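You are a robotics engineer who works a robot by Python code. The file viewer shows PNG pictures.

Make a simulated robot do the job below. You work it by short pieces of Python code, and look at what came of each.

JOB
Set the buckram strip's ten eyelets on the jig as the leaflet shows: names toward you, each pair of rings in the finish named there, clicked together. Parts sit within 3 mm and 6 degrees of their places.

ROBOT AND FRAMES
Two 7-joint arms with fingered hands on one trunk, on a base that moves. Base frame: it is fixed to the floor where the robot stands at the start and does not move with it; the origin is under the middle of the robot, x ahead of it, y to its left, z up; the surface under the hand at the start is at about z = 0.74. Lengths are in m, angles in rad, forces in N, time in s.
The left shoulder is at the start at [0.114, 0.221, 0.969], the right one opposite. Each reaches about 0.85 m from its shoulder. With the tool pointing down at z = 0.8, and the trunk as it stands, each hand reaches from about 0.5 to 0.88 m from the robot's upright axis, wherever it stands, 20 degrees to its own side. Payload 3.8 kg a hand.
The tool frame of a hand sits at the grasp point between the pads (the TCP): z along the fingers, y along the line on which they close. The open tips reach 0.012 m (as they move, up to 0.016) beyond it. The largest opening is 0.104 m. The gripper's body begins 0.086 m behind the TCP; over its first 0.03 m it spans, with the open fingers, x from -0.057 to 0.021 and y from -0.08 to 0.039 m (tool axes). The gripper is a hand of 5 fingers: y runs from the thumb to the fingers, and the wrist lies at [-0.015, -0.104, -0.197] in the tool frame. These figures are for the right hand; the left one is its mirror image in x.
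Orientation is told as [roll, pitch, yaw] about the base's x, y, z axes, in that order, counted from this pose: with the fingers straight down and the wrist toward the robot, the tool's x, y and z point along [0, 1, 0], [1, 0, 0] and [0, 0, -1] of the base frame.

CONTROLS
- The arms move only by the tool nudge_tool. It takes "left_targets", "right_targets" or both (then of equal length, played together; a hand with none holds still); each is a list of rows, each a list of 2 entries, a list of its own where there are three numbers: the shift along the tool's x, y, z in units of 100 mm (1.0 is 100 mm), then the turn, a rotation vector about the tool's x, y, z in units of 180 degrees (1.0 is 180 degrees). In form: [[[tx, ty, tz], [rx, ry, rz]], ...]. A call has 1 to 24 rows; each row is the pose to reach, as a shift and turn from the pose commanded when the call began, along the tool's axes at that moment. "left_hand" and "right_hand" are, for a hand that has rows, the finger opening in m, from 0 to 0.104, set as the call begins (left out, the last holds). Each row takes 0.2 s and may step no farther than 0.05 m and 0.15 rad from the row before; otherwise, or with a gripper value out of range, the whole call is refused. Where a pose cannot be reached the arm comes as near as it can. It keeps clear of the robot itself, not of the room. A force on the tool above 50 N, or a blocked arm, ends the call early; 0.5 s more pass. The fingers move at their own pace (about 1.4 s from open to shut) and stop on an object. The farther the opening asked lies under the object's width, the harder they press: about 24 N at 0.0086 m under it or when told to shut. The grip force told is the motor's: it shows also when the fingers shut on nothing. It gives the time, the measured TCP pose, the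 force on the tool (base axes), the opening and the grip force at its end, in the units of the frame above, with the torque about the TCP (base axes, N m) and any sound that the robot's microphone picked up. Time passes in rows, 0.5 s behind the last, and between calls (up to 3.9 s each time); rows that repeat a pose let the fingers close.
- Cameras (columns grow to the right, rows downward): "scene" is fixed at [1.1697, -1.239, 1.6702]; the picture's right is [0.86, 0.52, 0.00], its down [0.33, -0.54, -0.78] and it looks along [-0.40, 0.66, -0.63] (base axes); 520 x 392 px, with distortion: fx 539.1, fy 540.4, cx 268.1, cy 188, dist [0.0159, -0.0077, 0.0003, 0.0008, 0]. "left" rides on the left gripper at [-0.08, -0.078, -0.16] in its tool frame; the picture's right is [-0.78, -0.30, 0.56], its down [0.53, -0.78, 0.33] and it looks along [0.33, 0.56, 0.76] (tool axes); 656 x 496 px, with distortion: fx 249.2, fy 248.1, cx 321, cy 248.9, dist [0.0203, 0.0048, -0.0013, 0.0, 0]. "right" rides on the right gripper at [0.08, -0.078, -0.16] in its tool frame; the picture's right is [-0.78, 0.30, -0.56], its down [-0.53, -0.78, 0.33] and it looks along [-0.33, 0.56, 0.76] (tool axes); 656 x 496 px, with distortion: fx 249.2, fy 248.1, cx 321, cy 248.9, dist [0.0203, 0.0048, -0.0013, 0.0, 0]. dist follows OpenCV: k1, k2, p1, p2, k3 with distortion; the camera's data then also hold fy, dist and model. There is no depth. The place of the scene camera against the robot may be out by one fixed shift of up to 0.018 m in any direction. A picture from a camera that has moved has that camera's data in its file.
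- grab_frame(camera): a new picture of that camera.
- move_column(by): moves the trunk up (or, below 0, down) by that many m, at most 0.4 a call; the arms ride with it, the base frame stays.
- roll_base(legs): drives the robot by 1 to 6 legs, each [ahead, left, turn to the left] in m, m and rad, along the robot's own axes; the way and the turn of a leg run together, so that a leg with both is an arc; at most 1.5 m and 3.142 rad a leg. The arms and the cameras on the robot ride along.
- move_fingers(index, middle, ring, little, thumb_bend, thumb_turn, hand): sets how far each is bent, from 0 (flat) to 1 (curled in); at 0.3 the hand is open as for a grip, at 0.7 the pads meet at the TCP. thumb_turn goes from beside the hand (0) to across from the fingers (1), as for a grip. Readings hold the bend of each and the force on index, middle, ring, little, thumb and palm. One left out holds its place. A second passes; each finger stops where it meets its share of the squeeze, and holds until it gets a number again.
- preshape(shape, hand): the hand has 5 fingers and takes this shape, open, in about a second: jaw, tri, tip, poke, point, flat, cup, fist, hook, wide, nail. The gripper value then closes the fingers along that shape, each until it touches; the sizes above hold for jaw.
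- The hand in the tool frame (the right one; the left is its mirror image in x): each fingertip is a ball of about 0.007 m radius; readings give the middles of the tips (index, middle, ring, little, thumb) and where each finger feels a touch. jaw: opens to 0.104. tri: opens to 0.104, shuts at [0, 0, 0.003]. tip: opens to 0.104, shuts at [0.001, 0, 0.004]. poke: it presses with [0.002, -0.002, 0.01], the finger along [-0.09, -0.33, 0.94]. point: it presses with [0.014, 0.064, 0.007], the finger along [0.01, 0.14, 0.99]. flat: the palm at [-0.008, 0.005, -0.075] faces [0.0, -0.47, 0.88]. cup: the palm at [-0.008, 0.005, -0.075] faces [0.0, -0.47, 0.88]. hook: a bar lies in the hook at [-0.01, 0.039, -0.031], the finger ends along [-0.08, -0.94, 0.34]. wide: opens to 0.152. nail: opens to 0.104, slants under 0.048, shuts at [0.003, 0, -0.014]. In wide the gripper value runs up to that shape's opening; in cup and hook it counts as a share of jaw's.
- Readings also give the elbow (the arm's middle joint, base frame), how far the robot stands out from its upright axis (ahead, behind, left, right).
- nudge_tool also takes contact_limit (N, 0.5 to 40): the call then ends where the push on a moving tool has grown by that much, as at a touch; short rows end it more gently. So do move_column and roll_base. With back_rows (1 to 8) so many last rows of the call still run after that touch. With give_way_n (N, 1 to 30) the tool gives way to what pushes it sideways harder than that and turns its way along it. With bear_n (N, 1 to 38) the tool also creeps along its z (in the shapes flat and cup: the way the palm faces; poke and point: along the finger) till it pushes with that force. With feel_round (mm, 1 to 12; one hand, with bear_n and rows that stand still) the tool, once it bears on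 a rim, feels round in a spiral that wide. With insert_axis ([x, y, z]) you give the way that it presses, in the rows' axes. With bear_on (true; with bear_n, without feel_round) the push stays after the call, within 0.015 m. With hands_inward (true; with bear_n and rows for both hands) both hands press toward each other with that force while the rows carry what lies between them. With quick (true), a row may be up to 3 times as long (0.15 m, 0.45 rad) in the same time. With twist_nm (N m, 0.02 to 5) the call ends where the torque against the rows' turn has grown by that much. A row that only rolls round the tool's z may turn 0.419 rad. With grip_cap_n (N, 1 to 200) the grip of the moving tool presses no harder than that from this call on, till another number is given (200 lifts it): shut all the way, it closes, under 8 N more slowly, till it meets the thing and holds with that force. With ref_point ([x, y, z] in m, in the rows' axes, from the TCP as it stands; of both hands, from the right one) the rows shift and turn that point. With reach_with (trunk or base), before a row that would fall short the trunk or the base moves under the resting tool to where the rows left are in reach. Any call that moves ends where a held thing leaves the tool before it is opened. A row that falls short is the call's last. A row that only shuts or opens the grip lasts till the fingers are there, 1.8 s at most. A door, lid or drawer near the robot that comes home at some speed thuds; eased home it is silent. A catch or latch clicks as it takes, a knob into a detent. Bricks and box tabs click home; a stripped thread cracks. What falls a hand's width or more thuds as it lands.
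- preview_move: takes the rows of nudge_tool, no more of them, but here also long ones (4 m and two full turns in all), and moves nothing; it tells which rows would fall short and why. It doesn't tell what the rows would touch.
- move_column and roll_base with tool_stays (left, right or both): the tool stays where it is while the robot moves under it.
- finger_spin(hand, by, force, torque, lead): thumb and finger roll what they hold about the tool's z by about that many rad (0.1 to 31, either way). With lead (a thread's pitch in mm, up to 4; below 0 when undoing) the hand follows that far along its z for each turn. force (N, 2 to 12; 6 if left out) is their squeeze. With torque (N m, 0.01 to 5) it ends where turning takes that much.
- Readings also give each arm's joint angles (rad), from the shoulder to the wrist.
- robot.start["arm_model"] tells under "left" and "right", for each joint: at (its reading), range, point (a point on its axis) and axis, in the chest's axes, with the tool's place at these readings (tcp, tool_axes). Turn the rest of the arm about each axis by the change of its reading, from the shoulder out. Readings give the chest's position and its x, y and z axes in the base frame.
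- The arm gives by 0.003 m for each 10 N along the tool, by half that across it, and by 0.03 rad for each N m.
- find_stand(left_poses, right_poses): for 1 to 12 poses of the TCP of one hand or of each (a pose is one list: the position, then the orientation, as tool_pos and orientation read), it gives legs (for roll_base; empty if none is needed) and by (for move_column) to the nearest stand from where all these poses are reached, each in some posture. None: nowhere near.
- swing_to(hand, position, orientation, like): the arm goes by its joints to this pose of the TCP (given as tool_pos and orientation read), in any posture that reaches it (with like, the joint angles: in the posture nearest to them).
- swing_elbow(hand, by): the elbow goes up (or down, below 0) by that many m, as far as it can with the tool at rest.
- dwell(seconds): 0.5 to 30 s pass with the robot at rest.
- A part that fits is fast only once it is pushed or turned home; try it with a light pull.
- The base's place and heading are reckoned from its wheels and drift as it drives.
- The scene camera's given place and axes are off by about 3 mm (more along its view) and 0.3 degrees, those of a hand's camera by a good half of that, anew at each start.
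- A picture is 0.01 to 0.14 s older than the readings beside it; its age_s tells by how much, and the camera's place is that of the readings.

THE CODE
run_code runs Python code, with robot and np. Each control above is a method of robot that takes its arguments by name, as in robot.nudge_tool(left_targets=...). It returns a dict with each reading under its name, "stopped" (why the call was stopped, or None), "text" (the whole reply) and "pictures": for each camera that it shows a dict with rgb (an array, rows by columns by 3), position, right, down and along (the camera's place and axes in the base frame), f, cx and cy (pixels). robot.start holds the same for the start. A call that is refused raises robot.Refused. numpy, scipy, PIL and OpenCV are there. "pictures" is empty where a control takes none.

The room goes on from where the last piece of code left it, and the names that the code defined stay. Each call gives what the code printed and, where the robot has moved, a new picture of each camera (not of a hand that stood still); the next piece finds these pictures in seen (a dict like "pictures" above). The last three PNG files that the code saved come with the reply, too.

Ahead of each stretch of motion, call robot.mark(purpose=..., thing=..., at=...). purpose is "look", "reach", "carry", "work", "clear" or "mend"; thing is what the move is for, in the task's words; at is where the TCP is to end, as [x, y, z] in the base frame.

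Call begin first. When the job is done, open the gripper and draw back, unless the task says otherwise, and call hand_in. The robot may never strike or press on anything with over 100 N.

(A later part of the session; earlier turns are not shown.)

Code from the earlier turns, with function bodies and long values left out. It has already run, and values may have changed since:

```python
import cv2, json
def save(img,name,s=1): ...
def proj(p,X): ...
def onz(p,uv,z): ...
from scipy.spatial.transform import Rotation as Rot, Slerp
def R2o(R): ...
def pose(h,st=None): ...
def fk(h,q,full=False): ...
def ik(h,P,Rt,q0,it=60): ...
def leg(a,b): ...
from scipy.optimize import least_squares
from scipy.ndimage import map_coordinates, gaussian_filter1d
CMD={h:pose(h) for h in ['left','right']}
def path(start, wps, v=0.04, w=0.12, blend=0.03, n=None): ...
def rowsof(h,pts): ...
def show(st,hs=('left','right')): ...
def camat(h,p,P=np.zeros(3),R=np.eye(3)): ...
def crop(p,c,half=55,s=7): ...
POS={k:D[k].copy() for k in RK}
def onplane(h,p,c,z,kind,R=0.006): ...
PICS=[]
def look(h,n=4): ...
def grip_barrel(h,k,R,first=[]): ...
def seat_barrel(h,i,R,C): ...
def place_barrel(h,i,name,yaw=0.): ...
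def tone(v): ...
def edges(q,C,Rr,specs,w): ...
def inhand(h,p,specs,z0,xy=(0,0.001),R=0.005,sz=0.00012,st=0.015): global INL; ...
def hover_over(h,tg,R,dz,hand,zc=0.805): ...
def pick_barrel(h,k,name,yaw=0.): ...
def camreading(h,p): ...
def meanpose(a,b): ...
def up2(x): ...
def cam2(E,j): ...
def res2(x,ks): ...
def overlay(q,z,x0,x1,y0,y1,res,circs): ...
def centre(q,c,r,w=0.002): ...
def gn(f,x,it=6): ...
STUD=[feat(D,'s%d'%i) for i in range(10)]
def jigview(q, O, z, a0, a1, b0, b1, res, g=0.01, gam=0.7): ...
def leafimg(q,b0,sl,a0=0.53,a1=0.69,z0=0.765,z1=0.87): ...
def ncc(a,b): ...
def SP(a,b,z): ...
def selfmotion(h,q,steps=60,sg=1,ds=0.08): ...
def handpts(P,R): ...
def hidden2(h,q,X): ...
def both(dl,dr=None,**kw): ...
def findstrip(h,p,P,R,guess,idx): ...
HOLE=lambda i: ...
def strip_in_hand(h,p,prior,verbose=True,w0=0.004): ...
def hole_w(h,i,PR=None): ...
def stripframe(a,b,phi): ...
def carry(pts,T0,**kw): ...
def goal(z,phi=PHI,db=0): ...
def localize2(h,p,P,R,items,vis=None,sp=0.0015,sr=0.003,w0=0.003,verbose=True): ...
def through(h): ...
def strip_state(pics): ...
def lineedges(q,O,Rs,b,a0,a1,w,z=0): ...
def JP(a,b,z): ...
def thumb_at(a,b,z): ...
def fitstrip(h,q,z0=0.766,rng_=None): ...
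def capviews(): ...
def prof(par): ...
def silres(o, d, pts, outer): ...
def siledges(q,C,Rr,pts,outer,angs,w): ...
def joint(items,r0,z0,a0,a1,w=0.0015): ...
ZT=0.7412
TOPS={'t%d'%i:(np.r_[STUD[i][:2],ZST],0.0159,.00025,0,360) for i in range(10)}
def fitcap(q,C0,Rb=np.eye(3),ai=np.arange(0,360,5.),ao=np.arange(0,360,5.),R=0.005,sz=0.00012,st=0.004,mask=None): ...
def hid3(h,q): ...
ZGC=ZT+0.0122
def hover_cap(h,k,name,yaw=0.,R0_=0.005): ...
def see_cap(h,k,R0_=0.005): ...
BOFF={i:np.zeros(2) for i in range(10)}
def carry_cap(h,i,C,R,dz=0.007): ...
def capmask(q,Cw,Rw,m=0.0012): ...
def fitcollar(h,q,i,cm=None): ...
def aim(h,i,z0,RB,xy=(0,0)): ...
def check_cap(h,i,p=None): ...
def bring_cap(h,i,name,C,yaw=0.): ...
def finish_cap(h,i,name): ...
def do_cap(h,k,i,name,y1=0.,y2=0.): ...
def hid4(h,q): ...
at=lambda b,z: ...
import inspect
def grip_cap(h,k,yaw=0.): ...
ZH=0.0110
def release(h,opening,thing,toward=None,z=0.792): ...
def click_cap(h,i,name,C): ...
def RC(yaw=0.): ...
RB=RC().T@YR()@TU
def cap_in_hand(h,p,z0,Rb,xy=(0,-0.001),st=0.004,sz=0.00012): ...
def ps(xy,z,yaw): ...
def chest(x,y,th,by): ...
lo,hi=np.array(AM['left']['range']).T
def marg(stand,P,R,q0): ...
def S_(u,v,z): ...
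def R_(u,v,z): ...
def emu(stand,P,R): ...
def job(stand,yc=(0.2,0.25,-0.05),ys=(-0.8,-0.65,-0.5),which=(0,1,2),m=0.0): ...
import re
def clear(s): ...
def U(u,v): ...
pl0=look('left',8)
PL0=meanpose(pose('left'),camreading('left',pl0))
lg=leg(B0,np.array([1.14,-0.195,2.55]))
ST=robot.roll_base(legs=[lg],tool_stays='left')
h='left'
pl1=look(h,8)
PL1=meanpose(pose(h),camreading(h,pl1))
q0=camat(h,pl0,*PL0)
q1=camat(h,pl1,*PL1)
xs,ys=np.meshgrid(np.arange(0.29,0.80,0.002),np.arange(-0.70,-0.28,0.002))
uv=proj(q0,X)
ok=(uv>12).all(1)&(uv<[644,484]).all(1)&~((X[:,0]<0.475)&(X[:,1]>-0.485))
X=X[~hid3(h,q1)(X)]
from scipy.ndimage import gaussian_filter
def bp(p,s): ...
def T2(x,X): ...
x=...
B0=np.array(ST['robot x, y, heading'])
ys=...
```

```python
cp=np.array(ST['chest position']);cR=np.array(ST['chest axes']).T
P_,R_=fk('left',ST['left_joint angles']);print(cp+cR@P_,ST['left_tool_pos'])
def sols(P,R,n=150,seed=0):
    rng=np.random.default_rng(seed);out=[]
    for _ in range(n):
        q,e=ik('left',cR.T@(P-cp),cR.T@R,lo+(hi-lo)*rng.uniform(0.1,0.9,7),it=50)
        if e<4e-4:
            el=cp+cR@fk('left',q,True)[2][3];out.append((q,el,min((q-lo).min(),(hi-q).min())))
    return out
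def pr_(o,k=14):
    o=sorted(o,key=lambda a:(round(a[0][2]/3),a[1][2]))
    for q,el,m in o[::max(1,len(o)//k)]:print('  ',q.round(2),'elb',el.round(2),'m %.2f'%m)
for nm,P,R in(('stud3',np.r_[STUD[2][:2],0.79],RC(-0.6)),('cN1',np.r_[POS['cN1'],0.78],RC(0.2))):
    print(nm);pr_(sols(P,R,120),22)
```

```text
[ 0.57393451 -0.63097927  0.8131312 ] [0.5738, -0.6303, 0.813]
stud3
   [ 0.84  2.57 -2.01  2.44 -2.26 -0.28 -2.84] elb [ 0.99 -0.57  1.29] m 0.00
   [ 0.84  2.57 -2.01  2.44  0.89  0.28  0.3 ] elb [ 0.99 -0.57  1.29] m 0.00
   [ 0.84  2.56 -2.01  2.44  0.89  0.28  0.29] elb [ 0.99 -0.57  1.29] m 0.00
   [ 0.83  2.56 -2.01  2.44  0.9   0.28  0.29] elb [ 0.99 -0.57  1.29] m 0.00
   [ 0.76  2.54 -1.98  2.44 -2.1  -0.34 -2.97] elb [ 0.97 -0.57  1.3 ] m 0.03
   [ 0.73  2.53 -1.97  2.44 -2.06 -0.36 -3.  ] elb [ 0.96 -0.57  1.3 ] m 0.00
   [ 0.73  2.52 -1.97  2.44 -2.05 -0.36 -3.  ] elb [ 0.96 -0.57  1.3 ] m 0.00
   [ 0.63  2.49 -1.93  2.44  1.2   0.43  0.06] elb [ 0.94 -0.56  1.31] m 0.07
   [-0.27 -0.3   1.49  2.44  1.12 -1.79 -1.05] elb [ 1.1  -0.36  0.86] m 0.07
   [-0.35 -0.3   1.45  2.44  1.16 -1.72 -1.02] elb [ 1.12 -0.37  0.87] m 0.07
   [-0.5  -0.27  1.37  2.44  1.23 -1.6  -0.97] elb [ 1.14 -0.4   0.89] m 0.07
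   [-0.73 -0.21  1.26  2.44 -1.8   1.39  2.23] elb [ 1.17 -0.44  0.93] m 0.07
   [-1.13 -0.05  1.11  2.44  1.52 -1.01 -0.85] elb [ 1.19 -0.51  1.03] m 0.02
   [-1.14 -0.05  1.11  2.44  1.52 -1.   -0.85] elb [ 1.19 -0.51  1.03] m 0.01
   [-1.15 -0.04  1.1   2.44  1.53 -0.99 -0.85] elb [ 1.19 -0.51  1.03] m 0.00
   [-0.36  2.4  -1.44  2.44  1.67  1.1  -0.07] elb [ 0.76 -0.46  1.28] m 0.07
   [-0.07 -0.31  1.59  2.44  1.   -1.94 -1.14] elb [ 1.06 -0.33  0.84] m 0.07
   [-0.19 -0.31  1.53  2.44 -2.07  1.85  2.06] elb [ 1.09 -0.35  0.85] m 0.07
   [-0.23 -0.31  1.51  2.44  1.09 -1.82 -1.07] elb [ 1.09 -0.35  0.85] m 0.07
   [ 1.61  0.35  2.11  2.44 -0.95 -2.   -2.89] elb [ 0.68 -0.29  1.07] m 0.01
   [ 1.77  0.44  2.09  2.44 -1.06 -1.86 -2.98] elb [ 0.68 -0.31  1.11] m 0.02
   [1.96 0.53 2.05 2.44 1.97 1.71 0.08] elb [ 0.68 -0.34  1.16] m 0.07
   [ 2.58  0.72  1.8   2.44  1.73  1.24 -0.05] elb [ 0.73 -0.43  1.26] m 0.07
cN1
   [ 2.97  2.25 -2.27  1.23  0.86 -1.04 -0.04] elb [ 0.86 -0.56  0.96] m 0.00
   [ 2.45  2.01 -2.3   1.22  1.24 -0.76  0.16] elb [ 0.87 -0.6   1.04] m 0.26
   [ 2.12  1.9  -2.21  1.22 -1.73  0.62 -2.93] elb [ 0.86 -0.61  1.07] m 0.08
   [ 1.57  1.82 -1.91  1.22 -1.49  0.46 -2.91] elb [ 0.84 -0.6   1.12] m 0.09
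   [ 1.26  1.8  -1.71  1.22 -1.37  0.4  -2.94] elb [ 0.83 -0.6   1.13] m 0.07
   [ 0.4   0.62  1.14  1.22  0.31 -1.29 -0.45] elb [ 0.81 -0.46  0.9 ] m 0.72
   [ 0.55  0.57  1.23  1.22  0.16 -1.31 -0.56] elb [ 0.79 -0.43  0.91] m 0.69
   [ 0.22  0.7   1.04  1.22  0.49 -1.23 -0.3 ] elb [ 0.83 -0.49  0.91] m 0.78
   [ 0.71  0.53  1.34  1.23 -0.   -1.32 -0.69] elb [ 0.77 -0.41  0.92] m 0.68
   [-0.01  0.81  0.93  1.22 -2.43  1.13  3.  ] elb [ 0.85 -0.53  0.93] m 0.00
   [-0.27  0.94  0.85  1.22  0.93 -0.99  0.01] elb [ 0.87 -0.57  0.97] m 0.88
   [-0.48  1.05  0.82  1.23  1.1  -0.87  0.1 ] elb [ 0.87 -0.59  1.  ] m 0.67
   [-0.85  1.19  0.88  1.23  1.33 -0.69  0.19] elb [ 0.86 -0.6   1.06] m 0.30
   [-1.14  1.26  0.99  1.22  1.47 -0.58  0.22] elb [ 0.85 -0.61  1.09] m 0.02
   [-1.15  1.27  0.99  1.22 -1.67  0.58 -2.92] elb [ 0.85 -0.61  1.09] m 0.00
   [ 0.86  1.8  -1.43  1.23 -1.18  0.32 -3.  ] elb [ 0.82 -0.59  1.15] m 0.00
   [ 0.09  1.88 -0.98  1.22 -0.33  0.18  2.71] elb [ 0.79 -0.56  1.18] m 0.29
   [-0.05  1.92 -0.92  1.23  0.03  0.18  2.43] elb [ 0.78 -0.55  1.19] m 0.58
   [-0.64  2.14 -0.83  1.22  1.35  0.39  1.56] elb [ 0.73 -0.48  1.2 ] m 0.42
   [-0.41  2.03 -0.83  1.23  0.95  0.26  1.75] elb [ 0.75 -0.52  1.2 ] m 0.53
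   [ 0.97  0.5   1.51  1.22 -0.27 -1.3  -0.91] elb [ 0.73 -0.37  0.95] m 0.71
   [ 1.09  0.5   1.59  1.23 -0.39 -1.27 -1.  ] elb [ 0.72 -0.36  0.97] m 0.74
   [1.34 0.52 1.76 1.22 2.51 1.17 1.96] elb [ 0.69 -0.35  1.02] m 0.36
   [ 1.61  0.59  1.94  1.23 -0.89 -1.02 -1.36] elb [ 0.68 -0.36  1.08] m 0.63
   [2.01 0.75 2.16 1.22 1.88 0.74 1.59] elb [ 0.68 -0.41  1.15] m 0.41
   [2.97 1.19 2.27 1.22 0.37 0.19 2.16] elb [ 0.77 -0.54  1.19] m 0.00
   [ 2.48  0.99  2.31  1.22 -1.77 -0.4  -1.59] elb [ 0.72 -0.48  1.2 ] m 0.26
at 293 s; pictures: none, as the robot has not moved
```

```python
sh=np.array([0.0013,-0.001,0])
STUD=[s_+sh for s_ in STUD];TOPS={k:(v[0]+sh,)+tuple(v[1:]) for k,v in TOPS.items()}
KEY={2:'cN1',1:'cK1',0:'cBr1'}
def seq(i,yc,ys,m=0.004):
    k=KEY[i];return [(np.r_[POS[k]-[m,0],z],RC(yc)) for z in(0.785,0.748,0.79)]+[(np.r_[STUD[i][:2]+[m,0],z],RC(ys)) for z in(0.795,0.767,0.80)]
def pv(pts):
    t=robot.preview_move(left_targets=rowsof('left',pts))['text'].split('\n')[0]
    if 'every row' in t:return 'ok'
    return re.search(r'row ([\d, ]+) \(',t).group(1).replace(' ','')[:5]+':'+re.search(r'short by ([\d.]+)',t).group(1)[1:]
for i in(2,0):
    print('stud',i+1)
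    for yc in((-0.3,0,0.3,0.6,0.9) if i==2 else(-0.4,-0.2,0.0)):
        print(yc,[pv(seq(i,yc,ys)) for ys in(-0.8,-0.6,-0.45,-0.3,-0.15,0.0)])
```

```text
stud 3
-0.3 ['4,5,6:.054', '4,5,6:.068', '4,5,6:.076', '4,6:.016', '4,5,6:.034', '4,5,6:.052']
0 ['4,5,6:.057', '4,5,6:.073', '4,5,6:.085', '4,6:.018', '4,5,6:.038', '4,5,6:.056']
0.3 ['4,5,6:.064', '4,5,6:.076', 'ok', '4,6:.02', '4,5,6:.042', '4,5,6:.061']
0.6 ['ok', 'ok', 'ok', '4,6:.024', '4,5,6:.047', '4,5,6:.065']
0.9 ['ok', 'ok', 'ok', '4,6:.028', '4,5,6:.055', '4,5,6:.075']
stud 1
-0.4 ['4,5,6:.039', '4,5,6:.064', '4,5,6:.075', '4,5,6:.082', '4,5,6:.087', '4,5,6:.089']
-0.2 ['4,5,6:.041', '4,5,6:.067', '4,5,6:.078', '4,5,6:.084', '4,5,6:.088', '4,5,6:.096']
0.0 ['4,5,6:.045', '4,5,6:.07', '4,5,6:.08', '4,5,6:.086', '4,5,6:.089', 'ok']
at 293 s; pictures: scene
```

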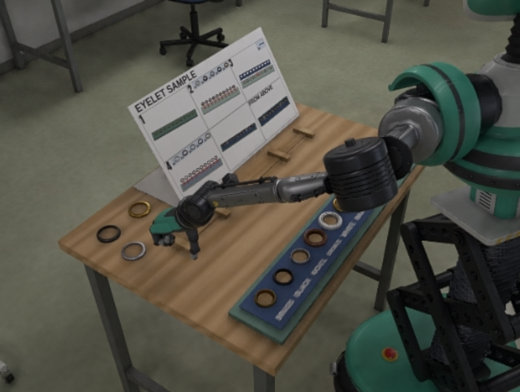

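```python
im,f=crop(q1,np.array([400,170]),130,4); save(im,'a.png')
for nm,uv,z in(('leaflet foot',(437,137),ZT),('leaflet back',(365,70),ZT),('block a',(361,216),ZT+0.017),('block b',(381,207),ZT+0.017),('block c',(410,256),ZT+0.017),('block d',(390,264),ZT+0.017)):print(nm,onz(q1,np.array(uv,float),z).round(3))
def full(yc,ys,via=None):
    pts=[]
    for j,i in enumerate((2,1,0)):
        s_=seq(i,yc[j],ys[j])
        if i==0 and via is not None:s_=s_[:3]+[(np.array([0.53,-0.59,0.80]),RC(via))]+s_[3:]
        pts+=s_
    return pv(pts)
for yc in((0.5,0.45,-0.1),(0.6,0.45,-0.2),(0.6,0.3,-0.2)):
    for ys in((-0.6,-0.45,-0.3),(-0.7,-0.3,0.0),(-0.55,-0.55,-0.55)):
        print(yc,ys,[full(yc,ys,v) for v in(None,0.4)])
```

```text
leaflet foot [[ 0.456 -0.473  0.741]]
leaflet back [[ 0.266 -0.465  0.741]]
block a [[ 0.492 -0.582  0.758]]
block b [[ 0.498 -0.56   0.758]]
block c [[ 0.561 -0.565  0.758]]
block d [[ 0.557 -0.583  0.758]]
(0.5, 0.45, -0.1) (-0.6, -0.45, -0.3) ['10,11:.081', '10,11:.081']
(0.5, 0.45, -0.1) (-0.7, -0.3, 0.0) ['8,10:.026', '8,10,:.026']
(0.5, 0.45, -0.1) (-0.55, -0.55, -0.55) ['ok', 'ok']
(0.6, 0.45, -0.2) (-0.6, -0.45, -0.3) ['10,11:.081', '10,11:.081']
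(0.6, 0.45, -0.2) (-0.7, -0.3, 0.0) ['8,10:.031', '8,10,:.031']
(0.6, 0.45, -0.2) (-0.55, -0.55, -0.55) ['8,10,:.023', '8,10,:.023']
(0.6, 0.3, -0.2) (-0.6, -0.45, -0.3) ['8:.034', '8:.034']
(0.6, 0.3, -0.2) (-0.7, -0.3, 0.0) ['8:.034', '8,17,:.034']
(0.6, 0.3, -0.2) (-0.55, -0.55, -0.55) ['8:.034', '8:.034']
at 293 s; pictures: scene, a.png
```

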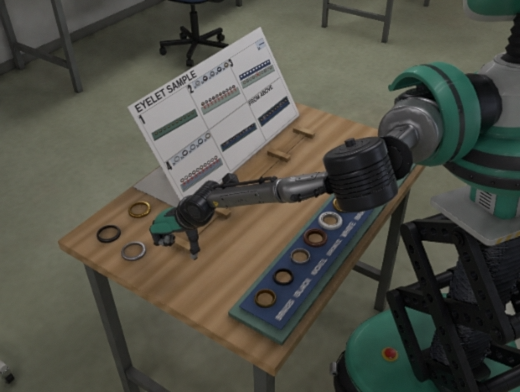

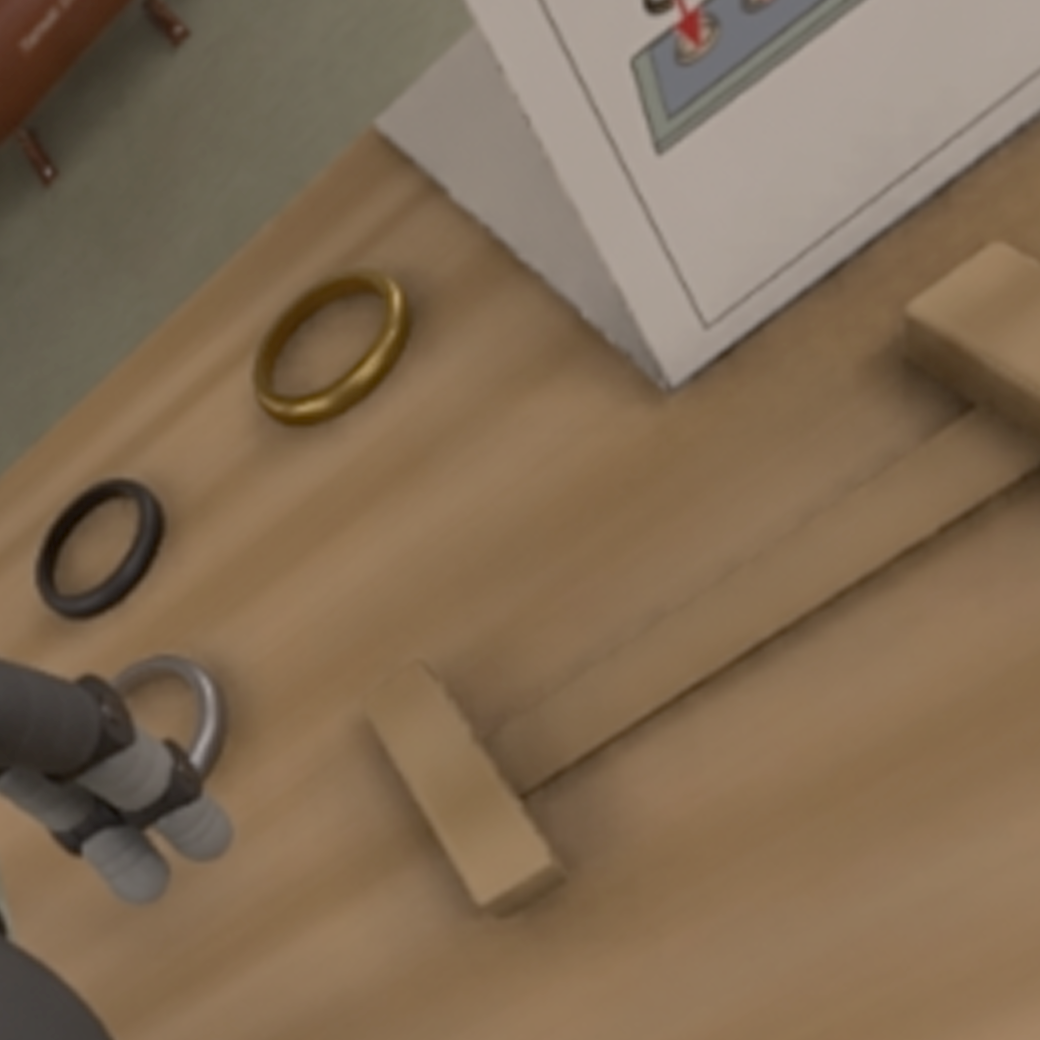

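```python
def track(q,start,wps,v=0.012):
    out=[]
    for P,R in path(start,wps,v=v,w=0.04,blend=0.01):
        q,e=ik('left',cR.T@(P-cp),cR.T@R,q,it=15);out.append((q.copy(),e))
    return q,np.array([o[0] for o in out]),max(o[1] for o in out)
def elb(q):return (cp+cR@fk('left',q,True)[2][3]).round(2)
ys={2:-0.62,1:-0.5,0:-0.4};yc={2:-0.4,1:-0.12,0:-0.3}
for seed in([0.55,2.47,-1.9,2.44,1.25,0.5,0.0],[0.2,2.42,-1.72,2.44,1.45,0.72,-0.08],[-0.2,2.4,-1.52,2.44,1.6,1.0,-0.08]):
    s3=(np.r_[STUD[2][:2],0.792],RC(ys[2]));q,e=ik('left',cR.T@(s3[0]-cp),cR.T@s3[1],seed);print('stud3',q.round(2),elb(q),round(e,4))
    cur=s3
    for nm,tg in(('cN1',(np.r_[POS['cN1'],0.785],RC(yc[2]))),('s3',s3),('cK1',(np.r_[POS['cK1'],0.749],RC(yc[1]))),('s2',(np.r_[STUD[1][:2],0.792],RC(ys[1]))),('cBr1',(np.r_[POS['cBr1'],0.749],RC(yc[0]))),('s1',(np.r_[STUD[0][:2],0.792],RC(ys[0])))):
        q,Q,e=track(q,cur,[tg]);cur=tg
        print('   ',nm,q.round(2),elb(q),'err %.4f'%e,'min|q6| %.2f'%np.abs(Q[:,5]).min(),'margin',np.minimum(Q-lo,hi-Q).min(0).round(2))
```

```text
stud3 [ 0.53  2.47 -1.89  2.44  1.24  0.5   0.03] [ 0.92 -0.55  1.31] 0.0001
    cN1 [-0.47  1.82 -0.65  0.84  0.52  0.76  1.56] [ 0.76 -0.54  1.15] err 0.0001 min|q6| 0.50 margin [0.68 0.1  0.69 0.08 1.62 1.24 1.44]
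    s3 [ 0.56  2.48 -1.9   2.44  1.22  0.48  0.05] [ 0.93 -0.55  1.31] err 0.0001 min|q6| 0.48 margin [0.73 0.08 0.66 0.07 1.65 1.25 1.47]
    cK1 [-1.15  1.95 -0.13  0.65  0.68  0.53  1.86] [ 0.72 -0.5   1.11] err 0.0396 min|q6| 0.38 margin [0.   0.09 0.68 0.08 1.61 1.43 1.  ]
    s2 [ 0.73  2.53 -2.04  2.26  0.89  0.49  0.41] [ 0.97 -0.57  1.3 ] err 0.0358 min|q6| 0.36 margin [0.   0.04 0.53 0.26 1.89 1.42 1.  ]
    cBr1 [-1.15  2.03 -0.    0.77  0.55  0.54  1.83] [ 0.71 -0.48  1.12] err 0.0037 min|q6| 0.28 margin [0.   0.05 0.54 0.26 1.88 1.46 1.17]
    s1 [ 0.76  2.48 -2.11  2.04  0.8   0.6   0.59] [ 0.96 -0.58  1.29] err 0.0005 min|q6| 0.32 margin [0.   0.08 0.46 0.47 1.99 1.41 1.17]
stud3 [ 0.2   2.41 -1.73  2.44  1.44  0.74 -0.06] [ 0.85 -0.52  1.32] 0.0001
    cN1 [-0.65  1.89 -0.65  0.84  0.75  0.81  1.48] [ 0.75 -0.53  1.15] err 0.0001 min|q6| 0.66 margin [0.5  0.16 0.84 0.08 1.42 1.2  1.52]
    s3 [ 0.25  2.42 -1.76  2.44  1.42  0.7  -0.05] [ 0.86 -0.53  1.32] err 0.0002 min|q6| 0.64 margin [0.55 0.15 0.81 0.07 1.44 1.21 1.55]
    cK1 [-1.15  1.95 -0.13  0.65  0.68  0.53  1.86] [ 0.72 -0.5   1.11] err 0.0396 min|q6| 0.46 margin [0.   0.15 0.82 0.08 1.42 1.31 1.  ]
    s2 [ 0.73  2.53 -2.04  2.26  0.89  0.49  0.41] [ 0.97 -0.57  1.3 ] err 0.0358 min|q6| 0.36 margin [0.   0.04 0.53 0.26 1.89 1.42 1.  ]
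    cBr1 [-1.15  2.03 -0.    0.77  0.55  0.54  1.83] [ 0.71 -0.48  1.12] err 0.0037 min|q6| 0.28 margin [0.   0.05 0.54 0.26 1.88 1.46 1.17]
    s1 [ 0.76  2.48 -2.11  2.04  0.8   0.6   0.59] [ 0.96 -0.58  1.29] err 0.0005 min|q6| 0.32 margin [0.   0.08 0.46 0.47 1.99 1.41 1.17]
stud3 [-0.2   2.39 -1.53  2.44  1.59  1.01 -0.08] [ 0.78 -0.48  1.3 ] 0.0
    cN1 [-0.87  1.98 -0.7   0.84  1.08  0.9   1.39] [ 0.73 -0.51  1.15] err 0.0001 min|q6| 0.84 margin [0.28 0.16 1.04 0.08 1.27 1.01 1.61]
    s3 [-0.16  2.39 -1.55  2.44  1.58  0.98 -0.08] [ 0.79 -0.48  1.3 ] err 0.0002 min|q6| 0.82 margin [0.32 0.17 1.01 0.07 1.28 1.03 1.64]
    cK1 [-1.15  1.95 -0.13  0.65  0.68  0.53  1.86] [ 0.72 -0.5   1.11] err 0.0396 min|q6| 0.50 margin [0.   0.17 1.02 0.08 1.25 1.04 1.  ]
    s2 [ 0.73  2.53 -2.04  2.26  0.89  0.49  0.41] [ 0.97 -0.57  1.3 ] err 0.0358 min|q6| 0.36 margin [0.   0.04 0.53 0.26 1.89 1.42 1.  ]
    cBr1 [-1.15  2.03 -0.    0.77  0.55  0.54  1.83] [ 0.71 -0.48  1.12] err 0.0037 min|q6| 0.28 margin [0.   0.05 0.54 0.26 1.88 1.46 1.17]
    s1 [ 0.76  2.48 -2.11  2.04  0.8   0.6   0.59] [ 0.96 -0.58  1.29] err 0.0005 min|q6| 0.32 margin [0.   0.08 0.46 0.47 1.99 1.41 1.17]
at 293 s; pictures: none, as the robot has not moved
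```

```python
qnow=np.array(ST['left_joint angles'])
HP=np.array([[0,-0.048,0.012],[0.009,0.047,0.012],[-0.009,0.047,0.012],[-0.105,-0.078,-0.16],[-0.08,-0.05,-0.15],[-0.024,0.07,-0.05],[0.058,0.04,-0.06],[-0.03,0.04,-0.12]])
def sweep(qa,qb):
    pts=[];T=[];Es=[]
    for t in np.linspace(0,1,21):
        P,R,J,_=fk('left',qa+(qb-qa)*t,True);P=cp+cR@P;R=cR@R;pts.append(P+HP@R.T);T.append(P);Es.append(cp+cR@J[3])
    pts=np.concatenate(pts);T=np.array(T)
    # distance to the leaflet (a wedge: y>-0.473, x< 0.456-0.5*(z-ZT))
    dl=np.maximum(-0.473-pts[:,1],(pts[:,0]-(0.456-0.5*(pts[:,2]-ZT)))*0.89)
    return pts[:,2].min(),dl.min(),T
ys={2:-0.62,1:-0.5,0:-0.4}
for k,yaw in(('cN1',0.2),('cK1',0.45)):
    P=np.r_[POS[k],0.80];o=[a for a in sols(P,RC(yaw),160,1) if a[0][1]<1.57 and a[0][5]<0 and a[1][1]<-0.47 and a[1][2]<1.13 and a[2]>0.05]
    o=sorted(o,key=lambda a:a[0][0]);print(k)
    for q,el,m in o[::max(1,len(o)//10)]:
        zmin,dl,T=sweep(qnow,q);print('  ',q.round(2),el.round(2),'zmin %.3f leaflet %.3f'%(zmin,dl),'mid',T[10].round(3))
```

```text
cN1
   [-0.8   1.15  0.93  1.26  1.26 -0.78  0.18] [ 0.87 -0.6   1.05] zmin 0.783 leaflet -0.074 mid [ 0.382 -0.407  0.869]
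   [-0.69  1.12  0.91  1.26  1.21 -0.83  0.16] [ 0.87 -0.6   1.04] zmin 0.787 leaflet -0.075 mid [ 0.378 -0.405  0.878]
   [-0.62  1.1   0.9   1.26  1.16 -0.86  0.14] [ 0.87 -0.6   1.03] zmin 0.788 leaflet -0.076 mid [ 0.374 -0.403  0.885]
   [-0.56  1.07  0.89  1.26  1.13 -0.89  0.12] [ 0.87 -0.6   1.02] zmin 0.788 leaflet -0.078 mid [ 0.371 -0.401  0.891]
   [-0.3   0.96  0.89  1.26  0.95 -1.03  0.02] [ 0.87 -0.57  0.98] zmin 0.788 leaflet -0.075 mid [ 0.356 -0.389  0.926]
   [-0.27  0.95  0.9   1.26  0.92 -1.04  0.01] [ 0.87 -0.57  0.97] zmin 0.788 leaflet -0.074 mid [ 0.354 -0.387  0.931]
   [-0.25  0.94  0.9   1.26  0.9  -1.06 -0.  ] [ 0.86 -0.57  0.97] zmin 0.788 leaflet -0.074 mid [ 0.352 -0.386  0.935]
   [-0.15  0.89  0.92  1.26  0.83 -1.1  -0.05] [ 0.86 -0.56  0.96] zmin 0.788 leaflet -0.072 mid [ 0.346 -0.381  0.951]
   [-0.14  0.89  0.92  1.26  0.82 -1.11 -0.06] [ 0.86 -0.56  0.95] zmin 0.788 leaflet -0.071 mid [ 0.345 -0.38   0.954]
   [ 0.02  0.81  0.97  1.26  0.68 -1.19 -0.15] [ 0.85 -0.53  0.93] zmin 0.788 leaflet -0.065 mid [ 0.333 -0.373  0.989]
   [ 0.28  0.69  1.07  1.26  0.43 -1.3  -0.33] [ 0.82 -0.49  0.91] zmin 0.788 leaflet -0.042 mid [ 0.314 -0.369  1.063]
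   [ 0.35  0.66  1.11  1.26  0.37 -1.32 -0.38] [ 0.81 -0.47  0.91] zmin 0.788 leaflet -0.032 mid [ 0.311 -0.37   1.084]
   [ 0.35  0.66  1.11  1.26  0.37 -1.32 -0.38] [ 0.81 -0.47  0.91] zmin 0.788 leaflet -0.032 mid [ 0.311 -0.37   1.084]
   [ 0.36  0.66  1.11  1.26  0.36 -1.32 -0.39] [ 0.81 -0.47  0.91] zmin 0.788 leaflet -0.031 mid [ 0.31  -0.37   1.087]
cK1
   [ 0.43  1.23 -0.    0.76  0.94 -0.88  0.35] [ 0.77 -0.53  1.03] zmin 0.788 leaflet 0.033 mid [ 0.336 -0.58   0.954]
   [ 0.43  1.2   0.07  0.76  0.88 -0.9   0.33] [ 0.77 -0.53  1.02] zmin 0.788 leaflet 0.029 mid [ 0.329 -0.572  0.963]
   [ 0.44  1.16  0.14  0.76  0.81 -0.93  0.3 ] [ 0.77 -0.53  1.02] zmin 0.788 leaflet 0.020 mid [ 0.322 -0.563  0.975]
   [ 0.46  1.31 -0.24  0.76  1.12 -0.81  0.41] [ 0.77 -0.54  1.05] zmin 0.788 leaflet 0.035 mid [ 0.357 -0.605  0.927]
   [ 0.47  1.32 -0.27  0.77  1.14 -0.8   0.41] [ 0.77 -0.54  1.05] zmin 0.788 leaflet 0.035 mid [ 0.36  -0.608  0.924]
   [ 0.52  1.36 -0.4   0.76  1.21 -0.78  0.43] [ 0.77 -0.54  1.06] zmin 0.788 leaflet 0.035 mid [ 0.371 -0.619  0.912]
   [ 0.9   1.43 -1.01  0.76  1.42 -0.69  0.46] [ 0.76 -0.54  1.08] zmin 0.788 leaflet 0.035 mid [ 0.413 -0.655  0.862]
   [ 1.09  1.45 -1.27  0.76  1.48 -0.66  0.47] [ 0.76 -0.54  1.09] zmin 0.788 leaflet 0.035 mid [ 0.428 -0.661  0.839]
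   [ 1.26  1.45 -1.48  0.76  1.53 -0.65  0.47] [ 0.76 -0.54  1.09] zmin 0.788 leaflet 0.035 mid [ 0.44  -0.662  0.82 ]
   [ 1.5   1.45 -1.79  0.76  1.6  -0.62  0.47] [ 0.75 -0.54  1.1 ] zmin 0.777 leaflet 0.035 mid [ 0.457 -0.659  0.791]
   [ 1.62  1.44 -1.95  0.76  1.64 -0.61  0.47] [ 0.75 -0.54  1.1 ] zmin 0.761 leaflet 0.035 mid [ 0.464 -0.655  0.776]
at 293 s; pictures: none, as the robot has not moved
```

```python
hv=(np.r_[POS['cK1'],0.792],RC(0.38))
for seed in([0.43,1.23,0,0.76,0.94,-0.88,0.35],[0.46,1.29,-0.2,0.76,1.1,-0.82,0.4]):
    ql,e=ik('left',cR.T@(hv[0]-cp),cR.T@hv[1],seed);zmin,dl,T=sweep(qnow,ql);print(ql.round(2),elb(ql),'zmin %.3f leaflet %.3f'%(zmin,dl));print(T[::2].round(3).tolist())
    q=ql;cur=hv
    for nm,tg in(('cK1',(np.r_[POS['cK1'],0.749],RC(0.38))),('s2',(np.r_[STUD[1][:2],0.792],RC(-0.3))),('cN1',(np.r_[POS['cN1'],0.75],RC(0.2))),('s3',(np.r_[STUD[2][:2],0.792],RC(-0.6))),('cBr1',(np.r_[POS['cBr1'],0.749],RC(-0.2))),('s1',(np.r_[STUD[0][:2],0.792],RC(-0.1)))):
        q,Q,e=track(q,cur,[tg]);cur=tg
        print('   ',nm,q.round(2),elb(q),'err %.4f'%e,'elbow zmin',min(elb(a)[2] for a in Q),'margin',np.minimum(Q-lo,hi-Q).min(0).round(2))
```

```text
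[ 0.44  1.21  0.01  0.72  0.99 -0.85  0.22] [ 0.77 -0.53  1.03] zmin 0.780 leaflet 0.037
[[0.574, -0.631, 0.813], [0.513, -0.638, 0.854], [0.456, -0.631, 0.892], [0.405, -0.615, 0.924], [0.364, -0.596, 0.946], [0.331, -0.581, 0.958], [0.309, -0.573, 0.956], [0.297, -0.576, 0.939], [0.297, -0.589, 0.906], [0.312, -0.61, 0.856], [0.345, -0.636, 0.792]]
    cK1 [ 0.57  1.12 -0.05  0.57  0.96 -0.77  0.13] [ 0.76 -0.51  1.01] err 0.0001 elbow zmin 1.01 margin [1.6  1.36 2.51 0.54 1.87 1.16 2.79]
    s2 [-1.15 -0.08  1.19  2.33  1.53 -0.93 -0.71] [ 1.2  -0.5   1.04] err 0.0001 elbow zmin 1.0 margin [0.   0.33 1.37 0.19 1.33 1.08 2.29]
    cN1 [-0.45  1.05  0.72  1.17  1.12 -0.78  0.09] [ 0.86 -0.59  1.  ] err 0.0001 elbow zmin 0.98 margin [0.01 0.34 1.37 0.19 1.34 1.08 2.31]
    s3 [-1.15 -0.05  1.11  2.45  1.53 -1.   -0.86] [ 1.19 -0.51  1.03] err 0.0001 elbow zmin 0.99 margin [0.   0.35 1.45 0.07 1.33 1.01 2.14]
    cBr1 [ 0.41  1.13 -0.02  0.81  1.35 -0.82 -0.42] [ 0.77 -0.52  1.  ] err 0.0001 elbow zmin 0.98 margin [0.01 0.37 1.45 0.07 1.34 1.01 2.16]
    s1 [-1.13 -0.03  1.27  2.16  1.54 -0.91 -0.63] [ 1.19 -0.51  1.03] err 0.0002 elbow zmin 1.0 margin [0.02 0.37 1.3  0.36 1.32 1.1  2.37]
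[ 0.46  1.28 -0.19  0.72  1.15 -0.8   0.26] [ 0.77 -0.54  1.04] zmin 0.780 leaflet 0.037
[[0.574, -0.631, 0.813], [0.52, -0.642, 0.849], [0.468, -0.639, 0.881], [0.421, -0.629, 0.907], [0.381, -0.614, 0.926], [0.349, -0.601, 0.934], [0.326, -0.593, 0.931], [0.312, -0.592, 0.916], [0.31, -0.599, 0.888], [0.32, -0.615, 0.846], [0.345, -0.636, 0.792]]
    cK1 [ 0.58  1.17 -0.23  0.57  1.1  -0.73  0.17] [ 0.76 -0.51  1.02] err 0.0001 elbow zmin 1.02 margin [1.62 1.29 2.33 0.54 1.72 1.22 2.74]
    s2 [-1.15 -0.08  1.19  2.33  1.53 -0.93 -0.71] [ 1.2  -0.5   1.04] err 0.0001 elbow zmin 1.02 margin [0.   0.33 1.37 0.19 1.33 1.08 2.29]
    cN1 [-0.45  1.05  0.72  1.17  1.12 -0.78  0.09] [ 0.86 -0.59  1.  ] err 0.0001 elbow zmin 0.98 margin [0.01 0.34 1.37 0.19 1.34 1.08 2.31]
    s3 [-1.15 -0.05  1.11  2.45  1.53 -1.   -0.86] [ 1.19 -0.51  1.03] err 0.0001 elbow zmin 0.99 margin [0.   0.35 1.45 0.07 1.33 1.01 2.14]
    cBr1 [ 0.41  1.13 -0.02  0.81  1.35 -0.82 -0.42] [ 0.77 -0.52  1.  ] err 0.0001 elbow zmin 0.98 margin [0.01 0.37 1.45 0.07 1.34 1.01 2.16]
    s1 [-1.13 -0.03  1.27  2.16  1.54 -0.91 -0.63] [ 1.19 -0.51  1.03] err 0.0002 elbow zmin 1.0 margin [0.02 0.37 1.3  0.36 1.32 1.1  2.37]
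at 293 s; pictures: none, as the robot has not moved
```

```python
h='left'
robot.mark(purpose='reach',thing='black top ring',at=list(np.r_[POS['cK1'],ZGC]))
ST=robot.swing_to(hand='left',position=[float(a) for a in hv[0]],orientation=[float(a) for a in R2o(hv[1])],like=[float(a) for a in ql])
show(ST,['left']);print(ST['left_joint angles'],ST['chest position']);CMD[h]=hv
im=see_cap(h,'cK1',0.005);save(im,'a.png')
for ys_ in(-0.5,-0.3,-0.1,0.1):print(ys_,pv(seq(1,0.38,ys_)))
```

```text
left pos [0.3455, -0.6355, 0.7932] ori [-0.003, -0.011, -2.796] F [0.3, -0.5, 0.9] T [-0.04, 0.01, 0.01] gap 0.0661 grip 0.1 [0.0, 0.0, 0.0, 0.2, 0.1, 0.0] elb [0.7647, -0.5383, 1.0439]
t 296.0 stopped None 
[0.449, 1.295, -0.211, 0.733, 1.171, -0.78, 0.278] [1.1255, -0.1778, 1.1251]
cK1 seen [-0.6 -0.2] inl 0.99 123
-0.5 ok
-0.3 ok
-0.1 ok
0.1 ok
at 296 s; pictures: scene, left, a.png
```

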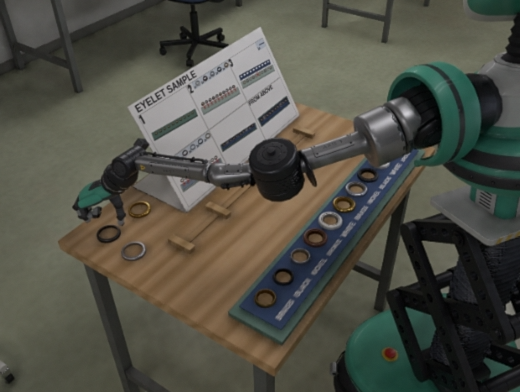

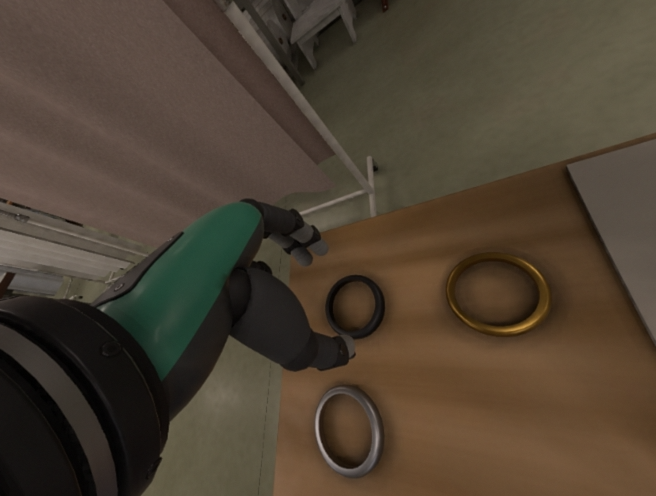

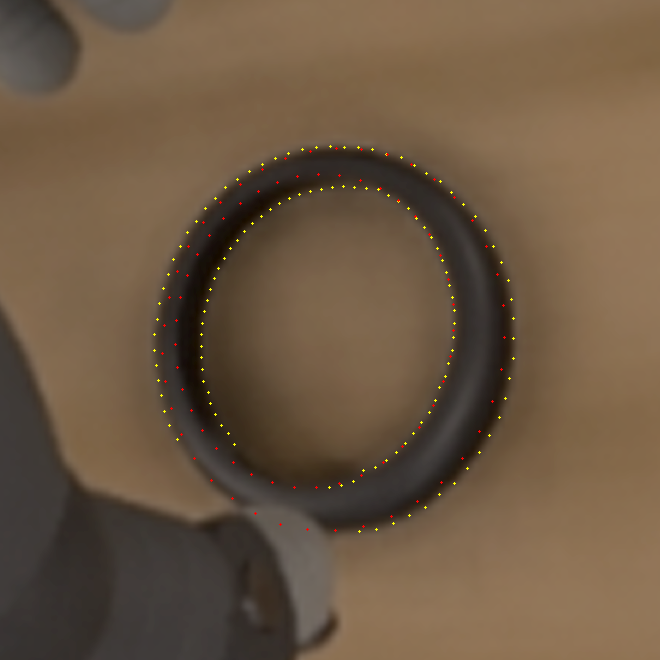

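```python
pp=PICS[-1][1];q=camat(h,pp,*CMD[h])
for k in('cN1','cBr1'):
    C_,_,inl,n,im=fitcap(q,np.r_[POS[k],ZT],R=0.003,mask=hid3(h,q));print(k,((C_[:2]-POS[k])*1e3).round(1),round(inl,2),n)
    if inl>0.7:POS[k]=C_[:2].copy()
C=grip_cap('left','cK1',0.38)
```

```text
cN1 [-0.3 -0.6] 0.7 121
cBr1 [-0.6  0.1] 0.79 102
cK1 down [0.3442, -0.6365, 0.7512] [0.006, -0.005, -2.796] [-0.1, -0.3, 2.3] [0.9, 0.8, 0.1, 0.0, 0.6, 0.0]
 shut 0.7 [0.3447, -0.636, 0.7516] 0.049 5.3 [4.0, 2.1, 0.1, 0.0, 4.8, 0.0] [0.78, 0.44, 4.46] [[-0.0096, 0.029, 0.0089], [0.0068, 0.0257, 0.0057], None, None, [0.0008, -0.0298, 0.0078]] [[-0.0081, 0.0311, 0.0033], [0.0091, 0.0317, 0.0043], [-0.0005, -0.0339, 0.0028]]
 cap in hand [ 0.4  1.1 10.7] tilt [ 0.  -0.1] inl 0.97 103
at 299 s; pictures: scene, left
```

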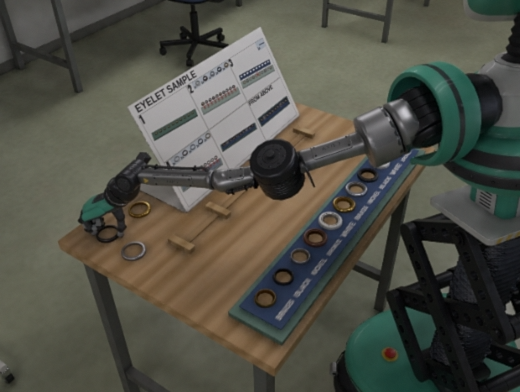

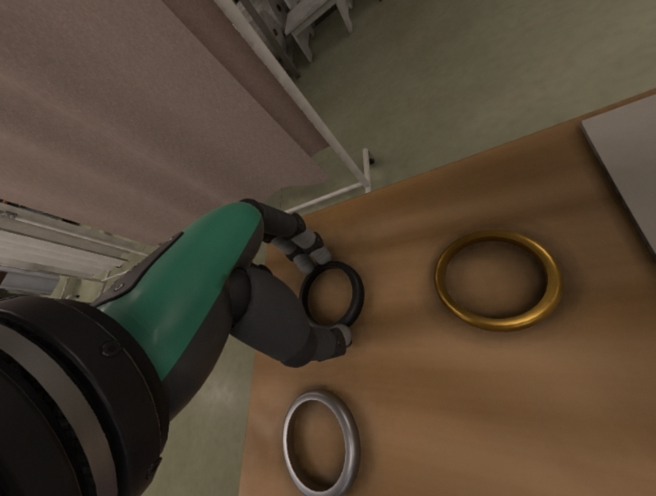

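```python
bring_cap('left',1,'black',C,-0.2)
show(ST,['left']);print(ST['left_joint angles'],CMD[h][0])
PR,C,c,inl,im=aim(h,1,ZH,RB,C[:2]);save(im,'a.png')
```

```text
carried 0.0478 [1.7, 2.4, 0.1, 0.0, 4.1, 0.1]
left pos [0.7922, -0.548, 0.7894] ori [0.0, -0.004, 2.901] F [-0.3, -0.2, 0.4] T [-0.01, 0.01, 0.0] gap 0.0478 grip 4.8 [1.7, 2.4, 0.1, 0.0, 4.1, 0.1] elb [0.8887, -0.5406, 1.3165]
t 303.8 stopped None {'left_touch': [[-0.0068, 0.0261, 0.006], [0.008, 0.0266, 0.0063], None, None, [0.0022, -0.0282, 0.0061]], "left joints allow a turn about the tool's z of": [4.189, -0.349]}
[0.368, 2.421, -1.946, 2.358, 1.595, 0.707, 0.079] [ 0.79157332 -0.54808236  0.78778044]
 cap in hand [ 0.7  1.2 11. ] tilt [-0.6  0. ] inl 0.91 94
 loc left [ 1.3 -2.1  0.8  0.5 -0.5 -2.9] [('t2', 90), ('t3', 83), ('t4', 80)] inl 0.88
  collar 3 [ 0.9 -0.3] 0.99 90
 collar 2 [-0.4 -0.7] before [0. 0.] inl 0.62 32
 cap - collar [ 1.7 -2.4  8.7] cap tilt [-0.4 -0.6]
at 304 s; pictures: scene, left, a.png
```

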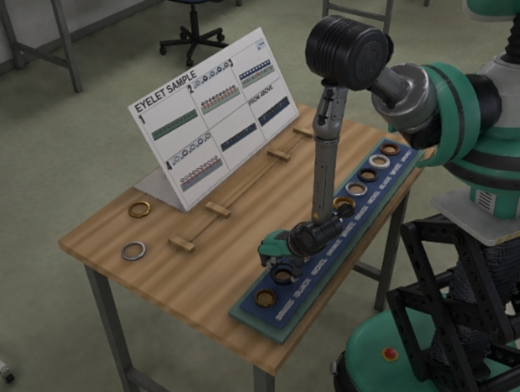

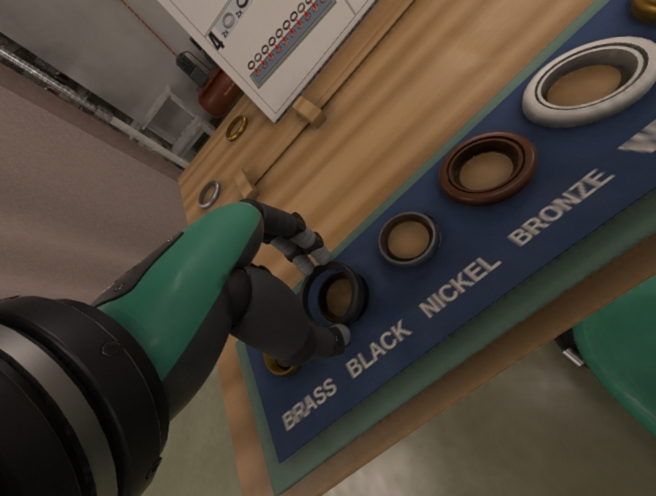

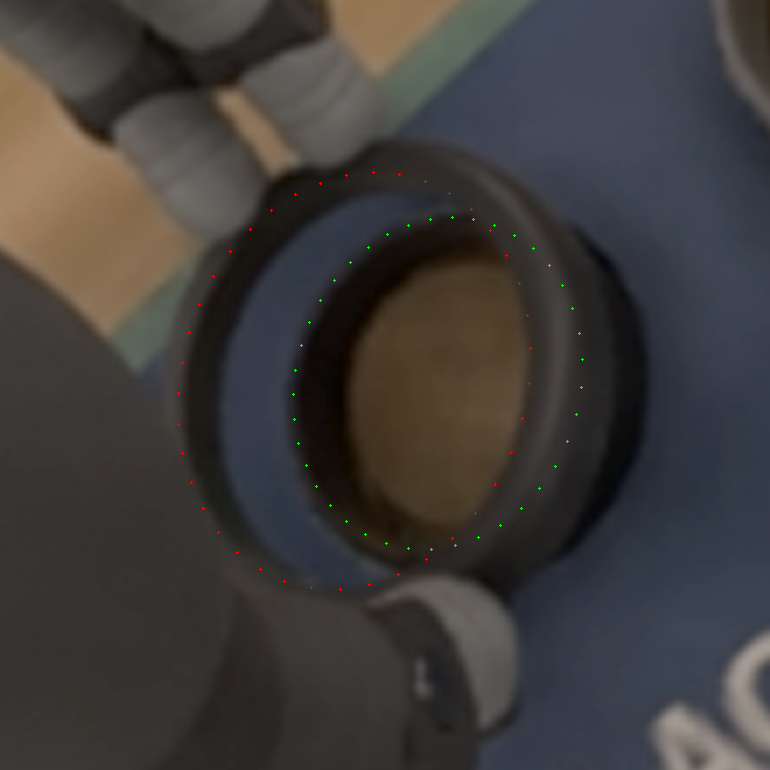

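```python
BOFF[1]=np.array([-0.0002,-0.0004])
click_cap('left',1,'black',C)
im=finish_cap('left',1,'black');save(im,'a.png');print(ST['left_joint angles'])
```

```text
cap in hand [ 0.7  1.1 11. ] tilt [-0.6  0. ] inl 0.86 97
 loc left [ 1.3 -2.1  0.8  0.5 -0.5 -2.9] [('t2', 90), ('t3', 83), ('t4', 79)] inl 0.88
  collar 3 [ 0.9 -0.3] 0.99 90
 collar 2 [-0.3 -1. ] before [-0.2 -0.4] inl 0.84 31
 cap - collar [ 2.  -1.4  8.7] cap tilt [-0.3 -0.6]
left pos [0.7901, -0.5466, 0.7737] ori [0.0, -0.004, 2.901] F [0.0, 0.6, 1.7] T [0.01, 0.03, 0.01] gap 0.0482 grip 5.2 [1.9, 3.2, 0.1, 0.1, 4.4, 0.0] elb [0.8832, -0.5521, 1.3013]
t 306.0 stopped stopped in row 8 (left hand): the force on the tool changed by as much as was asked; the commanded pose now lies on the row's line, as far along as the tool got {'left_touch': [[-0.0069, 0.0256, 0.0051], [0.0084, 0.0268, 0.0067], None, None, [0.0019, -0.0286, 0.0051]], "left joints allow a turn about the tool's z of": [4.363, -0.524], 'heard': 'snap', 'stopped in row 8 (left hand)': "the force on the tool changed by as much as was asked; the commanded pose now lies on the row's line, as far along as the tool got"}
  ! {'heard': 'snap'}
 loc left [ 0.  -0.  -0.1 -0.2 -0.3 -1.6] [('t2', 90), ('t3', 84), ('t4', 83)] inl 0.92
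 eyelet 2 collar off [-0.7 -0.6] 0.89 64 | cap off collar [-0.  -0.1] => above seat 0.1 tilt [0.3 0.4] 0.94 77
[0.349, 2.461, -1.923, 2.379, 1.578, 0.696, 0.112]
at 308 s; pictures: scene, left, a.png
```

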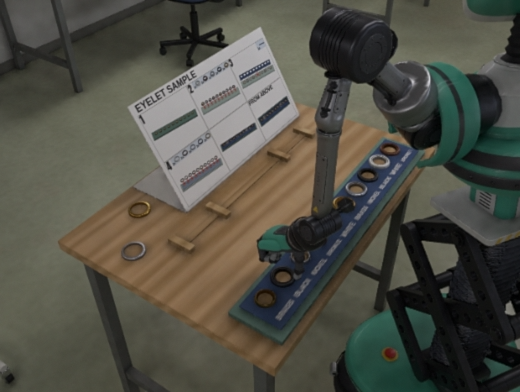

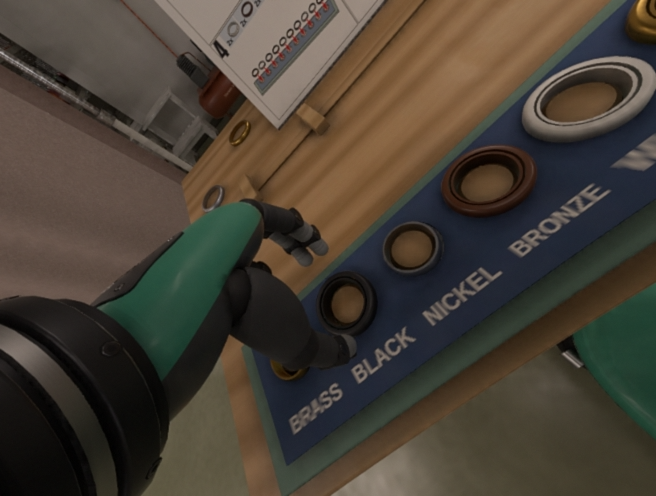

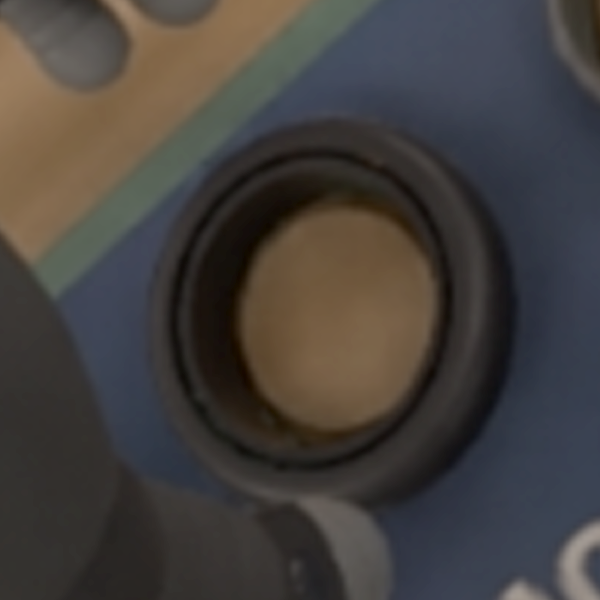

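```python
for yc_ in(-0.45,-0.3,-0.1,0.2):print('N',yc_,[pv(seq(2,yc_,y_)) for y_ in(-0.7,-0.55)])
for yc_ in(-0.35,-0.25,-0.15,-0.05):print('B',yc_,[pv(seq(0,yc_,y_)) for y_ in(-0.4,-0.1)])
for a in(-0.4,-0.25):
  for b in(-0.3,-0.2,-0.1):print(a,b,pv(seq(2,a,-0.62)+seq(0,b,-0.3)))
q=np.array(ST['left_joint angles']);cp=np.array(ST['chest position']);cR=np.array(ST['chest axes']).T;cur=CMD[h]
for nm,tg in(('cN1',(np.r_[POS['cN1'],0.75],RC(-0.3))),('s3',(np.r_[STUD[2][:2],0.795],RC(-0.62))),('cBr1',(np.r_[POS['cBr1'],0.749],RC(-0.2))),('s1',(np.r_[STUD[0][:2],0.792],RC(-0.3)))):
    q,Q,e=track(q,cur,[tg]);cur=tg
    print('   ',nm,q.round(2),elb(q),'err %.4f'%e,'min|q6| %.2f'%np.abs(Q[:,5]).min(),'margin',np.minimum(Q-lo,hi-Q).min(0).round(2))
```

```text
N -0.45 ['ok', 'ok']
N -0.3 ['ok', 'ok']
N -0.1 ['ok', 'ok']
N 0.2 ['ok', 'ok']
B -0.35 ['2:.019', '2:.019']
B -0.25 ['2:.006', '2:.006']
B -0.15 ['ok', 'ok']
B -0.05 ['ok', 'ok']
-0.4 -0.3 8:.006
-0.4 -0.2 ok
-0.4 -0.1 ok
-0.25 -0.3 8:.008
-0.25 -0.2 ok
-0.25 -0.1 ok
    cN1 [-0.58  1.76 -0.49  0.86  0.49  0.64  1.61] [ 0.76 -0.55  1.13] err 0.0001 min|q6| 0.49 margin [0.57 0.11 0.65 0.15 1.29 1.32 1.39]
    s3 [ 0.43  2.47 -1.85  2.45  1.3   0.57  0.01] [ 0.9  -0.54  1.32] err 0.0002 min|q6| 0.52 margin [0.64 0.1  0.72 0.06 1.56 1.37 1.43]
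    cBr1 [-1.15  2.17 -0.28  0.82  0.97  0.53  1.76] [ 0.7  -0.45  1.13] err 0.0001 min|q6| 0.26 margin [0.   0.1  0.73 0.07 1.46 1.44 1.24]
    s1 [ 0.33  2.33 -2.    2.08  1.32  0.85  0.33] [ 0.87 -0.55  1.29] err 0.0002 min|q6| 0.32 margin [0.04 0.23 0.57 0.43 1.47 1.16 1.27]
at 308 s; pictures: scene
```

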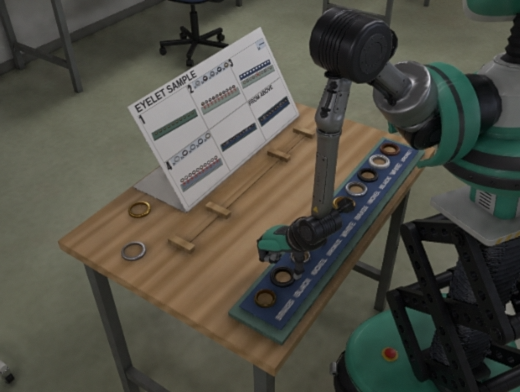

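```python
im=hover_cap('left','cN1','nickel',-0.3);print(ST['left_joint angles'])
C=grip_cap('left','cN1',-0.3)
save(im,'a.png')
```

```text
cN1 seen [1.5 0.6] inl 0.81 108
[-0.51, 1.902, -0.737, 0.927, 0.721, 0.696, 1.553]
cN1 down [0.4381, -0.6472, 0.753] [0.001, -0.01, 2.804] [-0.1, -0.2, 2.3] [0.0, 0.4, 0.1, 0.0, 1.4, 0.1]
 shut 0.9 [0.4412, -0.646, 0.7512] 0.0482 4.8 [2.1, 2.8, 0.1, 0.0, 6.3, 0.0] [1.14, -0.26, 5.29] [[-0.0071, 0.0231, 0.0056], [0.0099, 0.0249, 0.0075], None, None, [-0.0011, -0.0336, 0.0076]] [[-0.0082, 0.0281, 0.0041], [0.0077, 0.0291, 0.0042], [0.0008, -0.0361, 0.0034]]
 cap in hand [ 0.9 -2.2 10.7] tilt [-0.  0.] inl 0.80 84
at 314 s; pictures: scene, left, a.png
```

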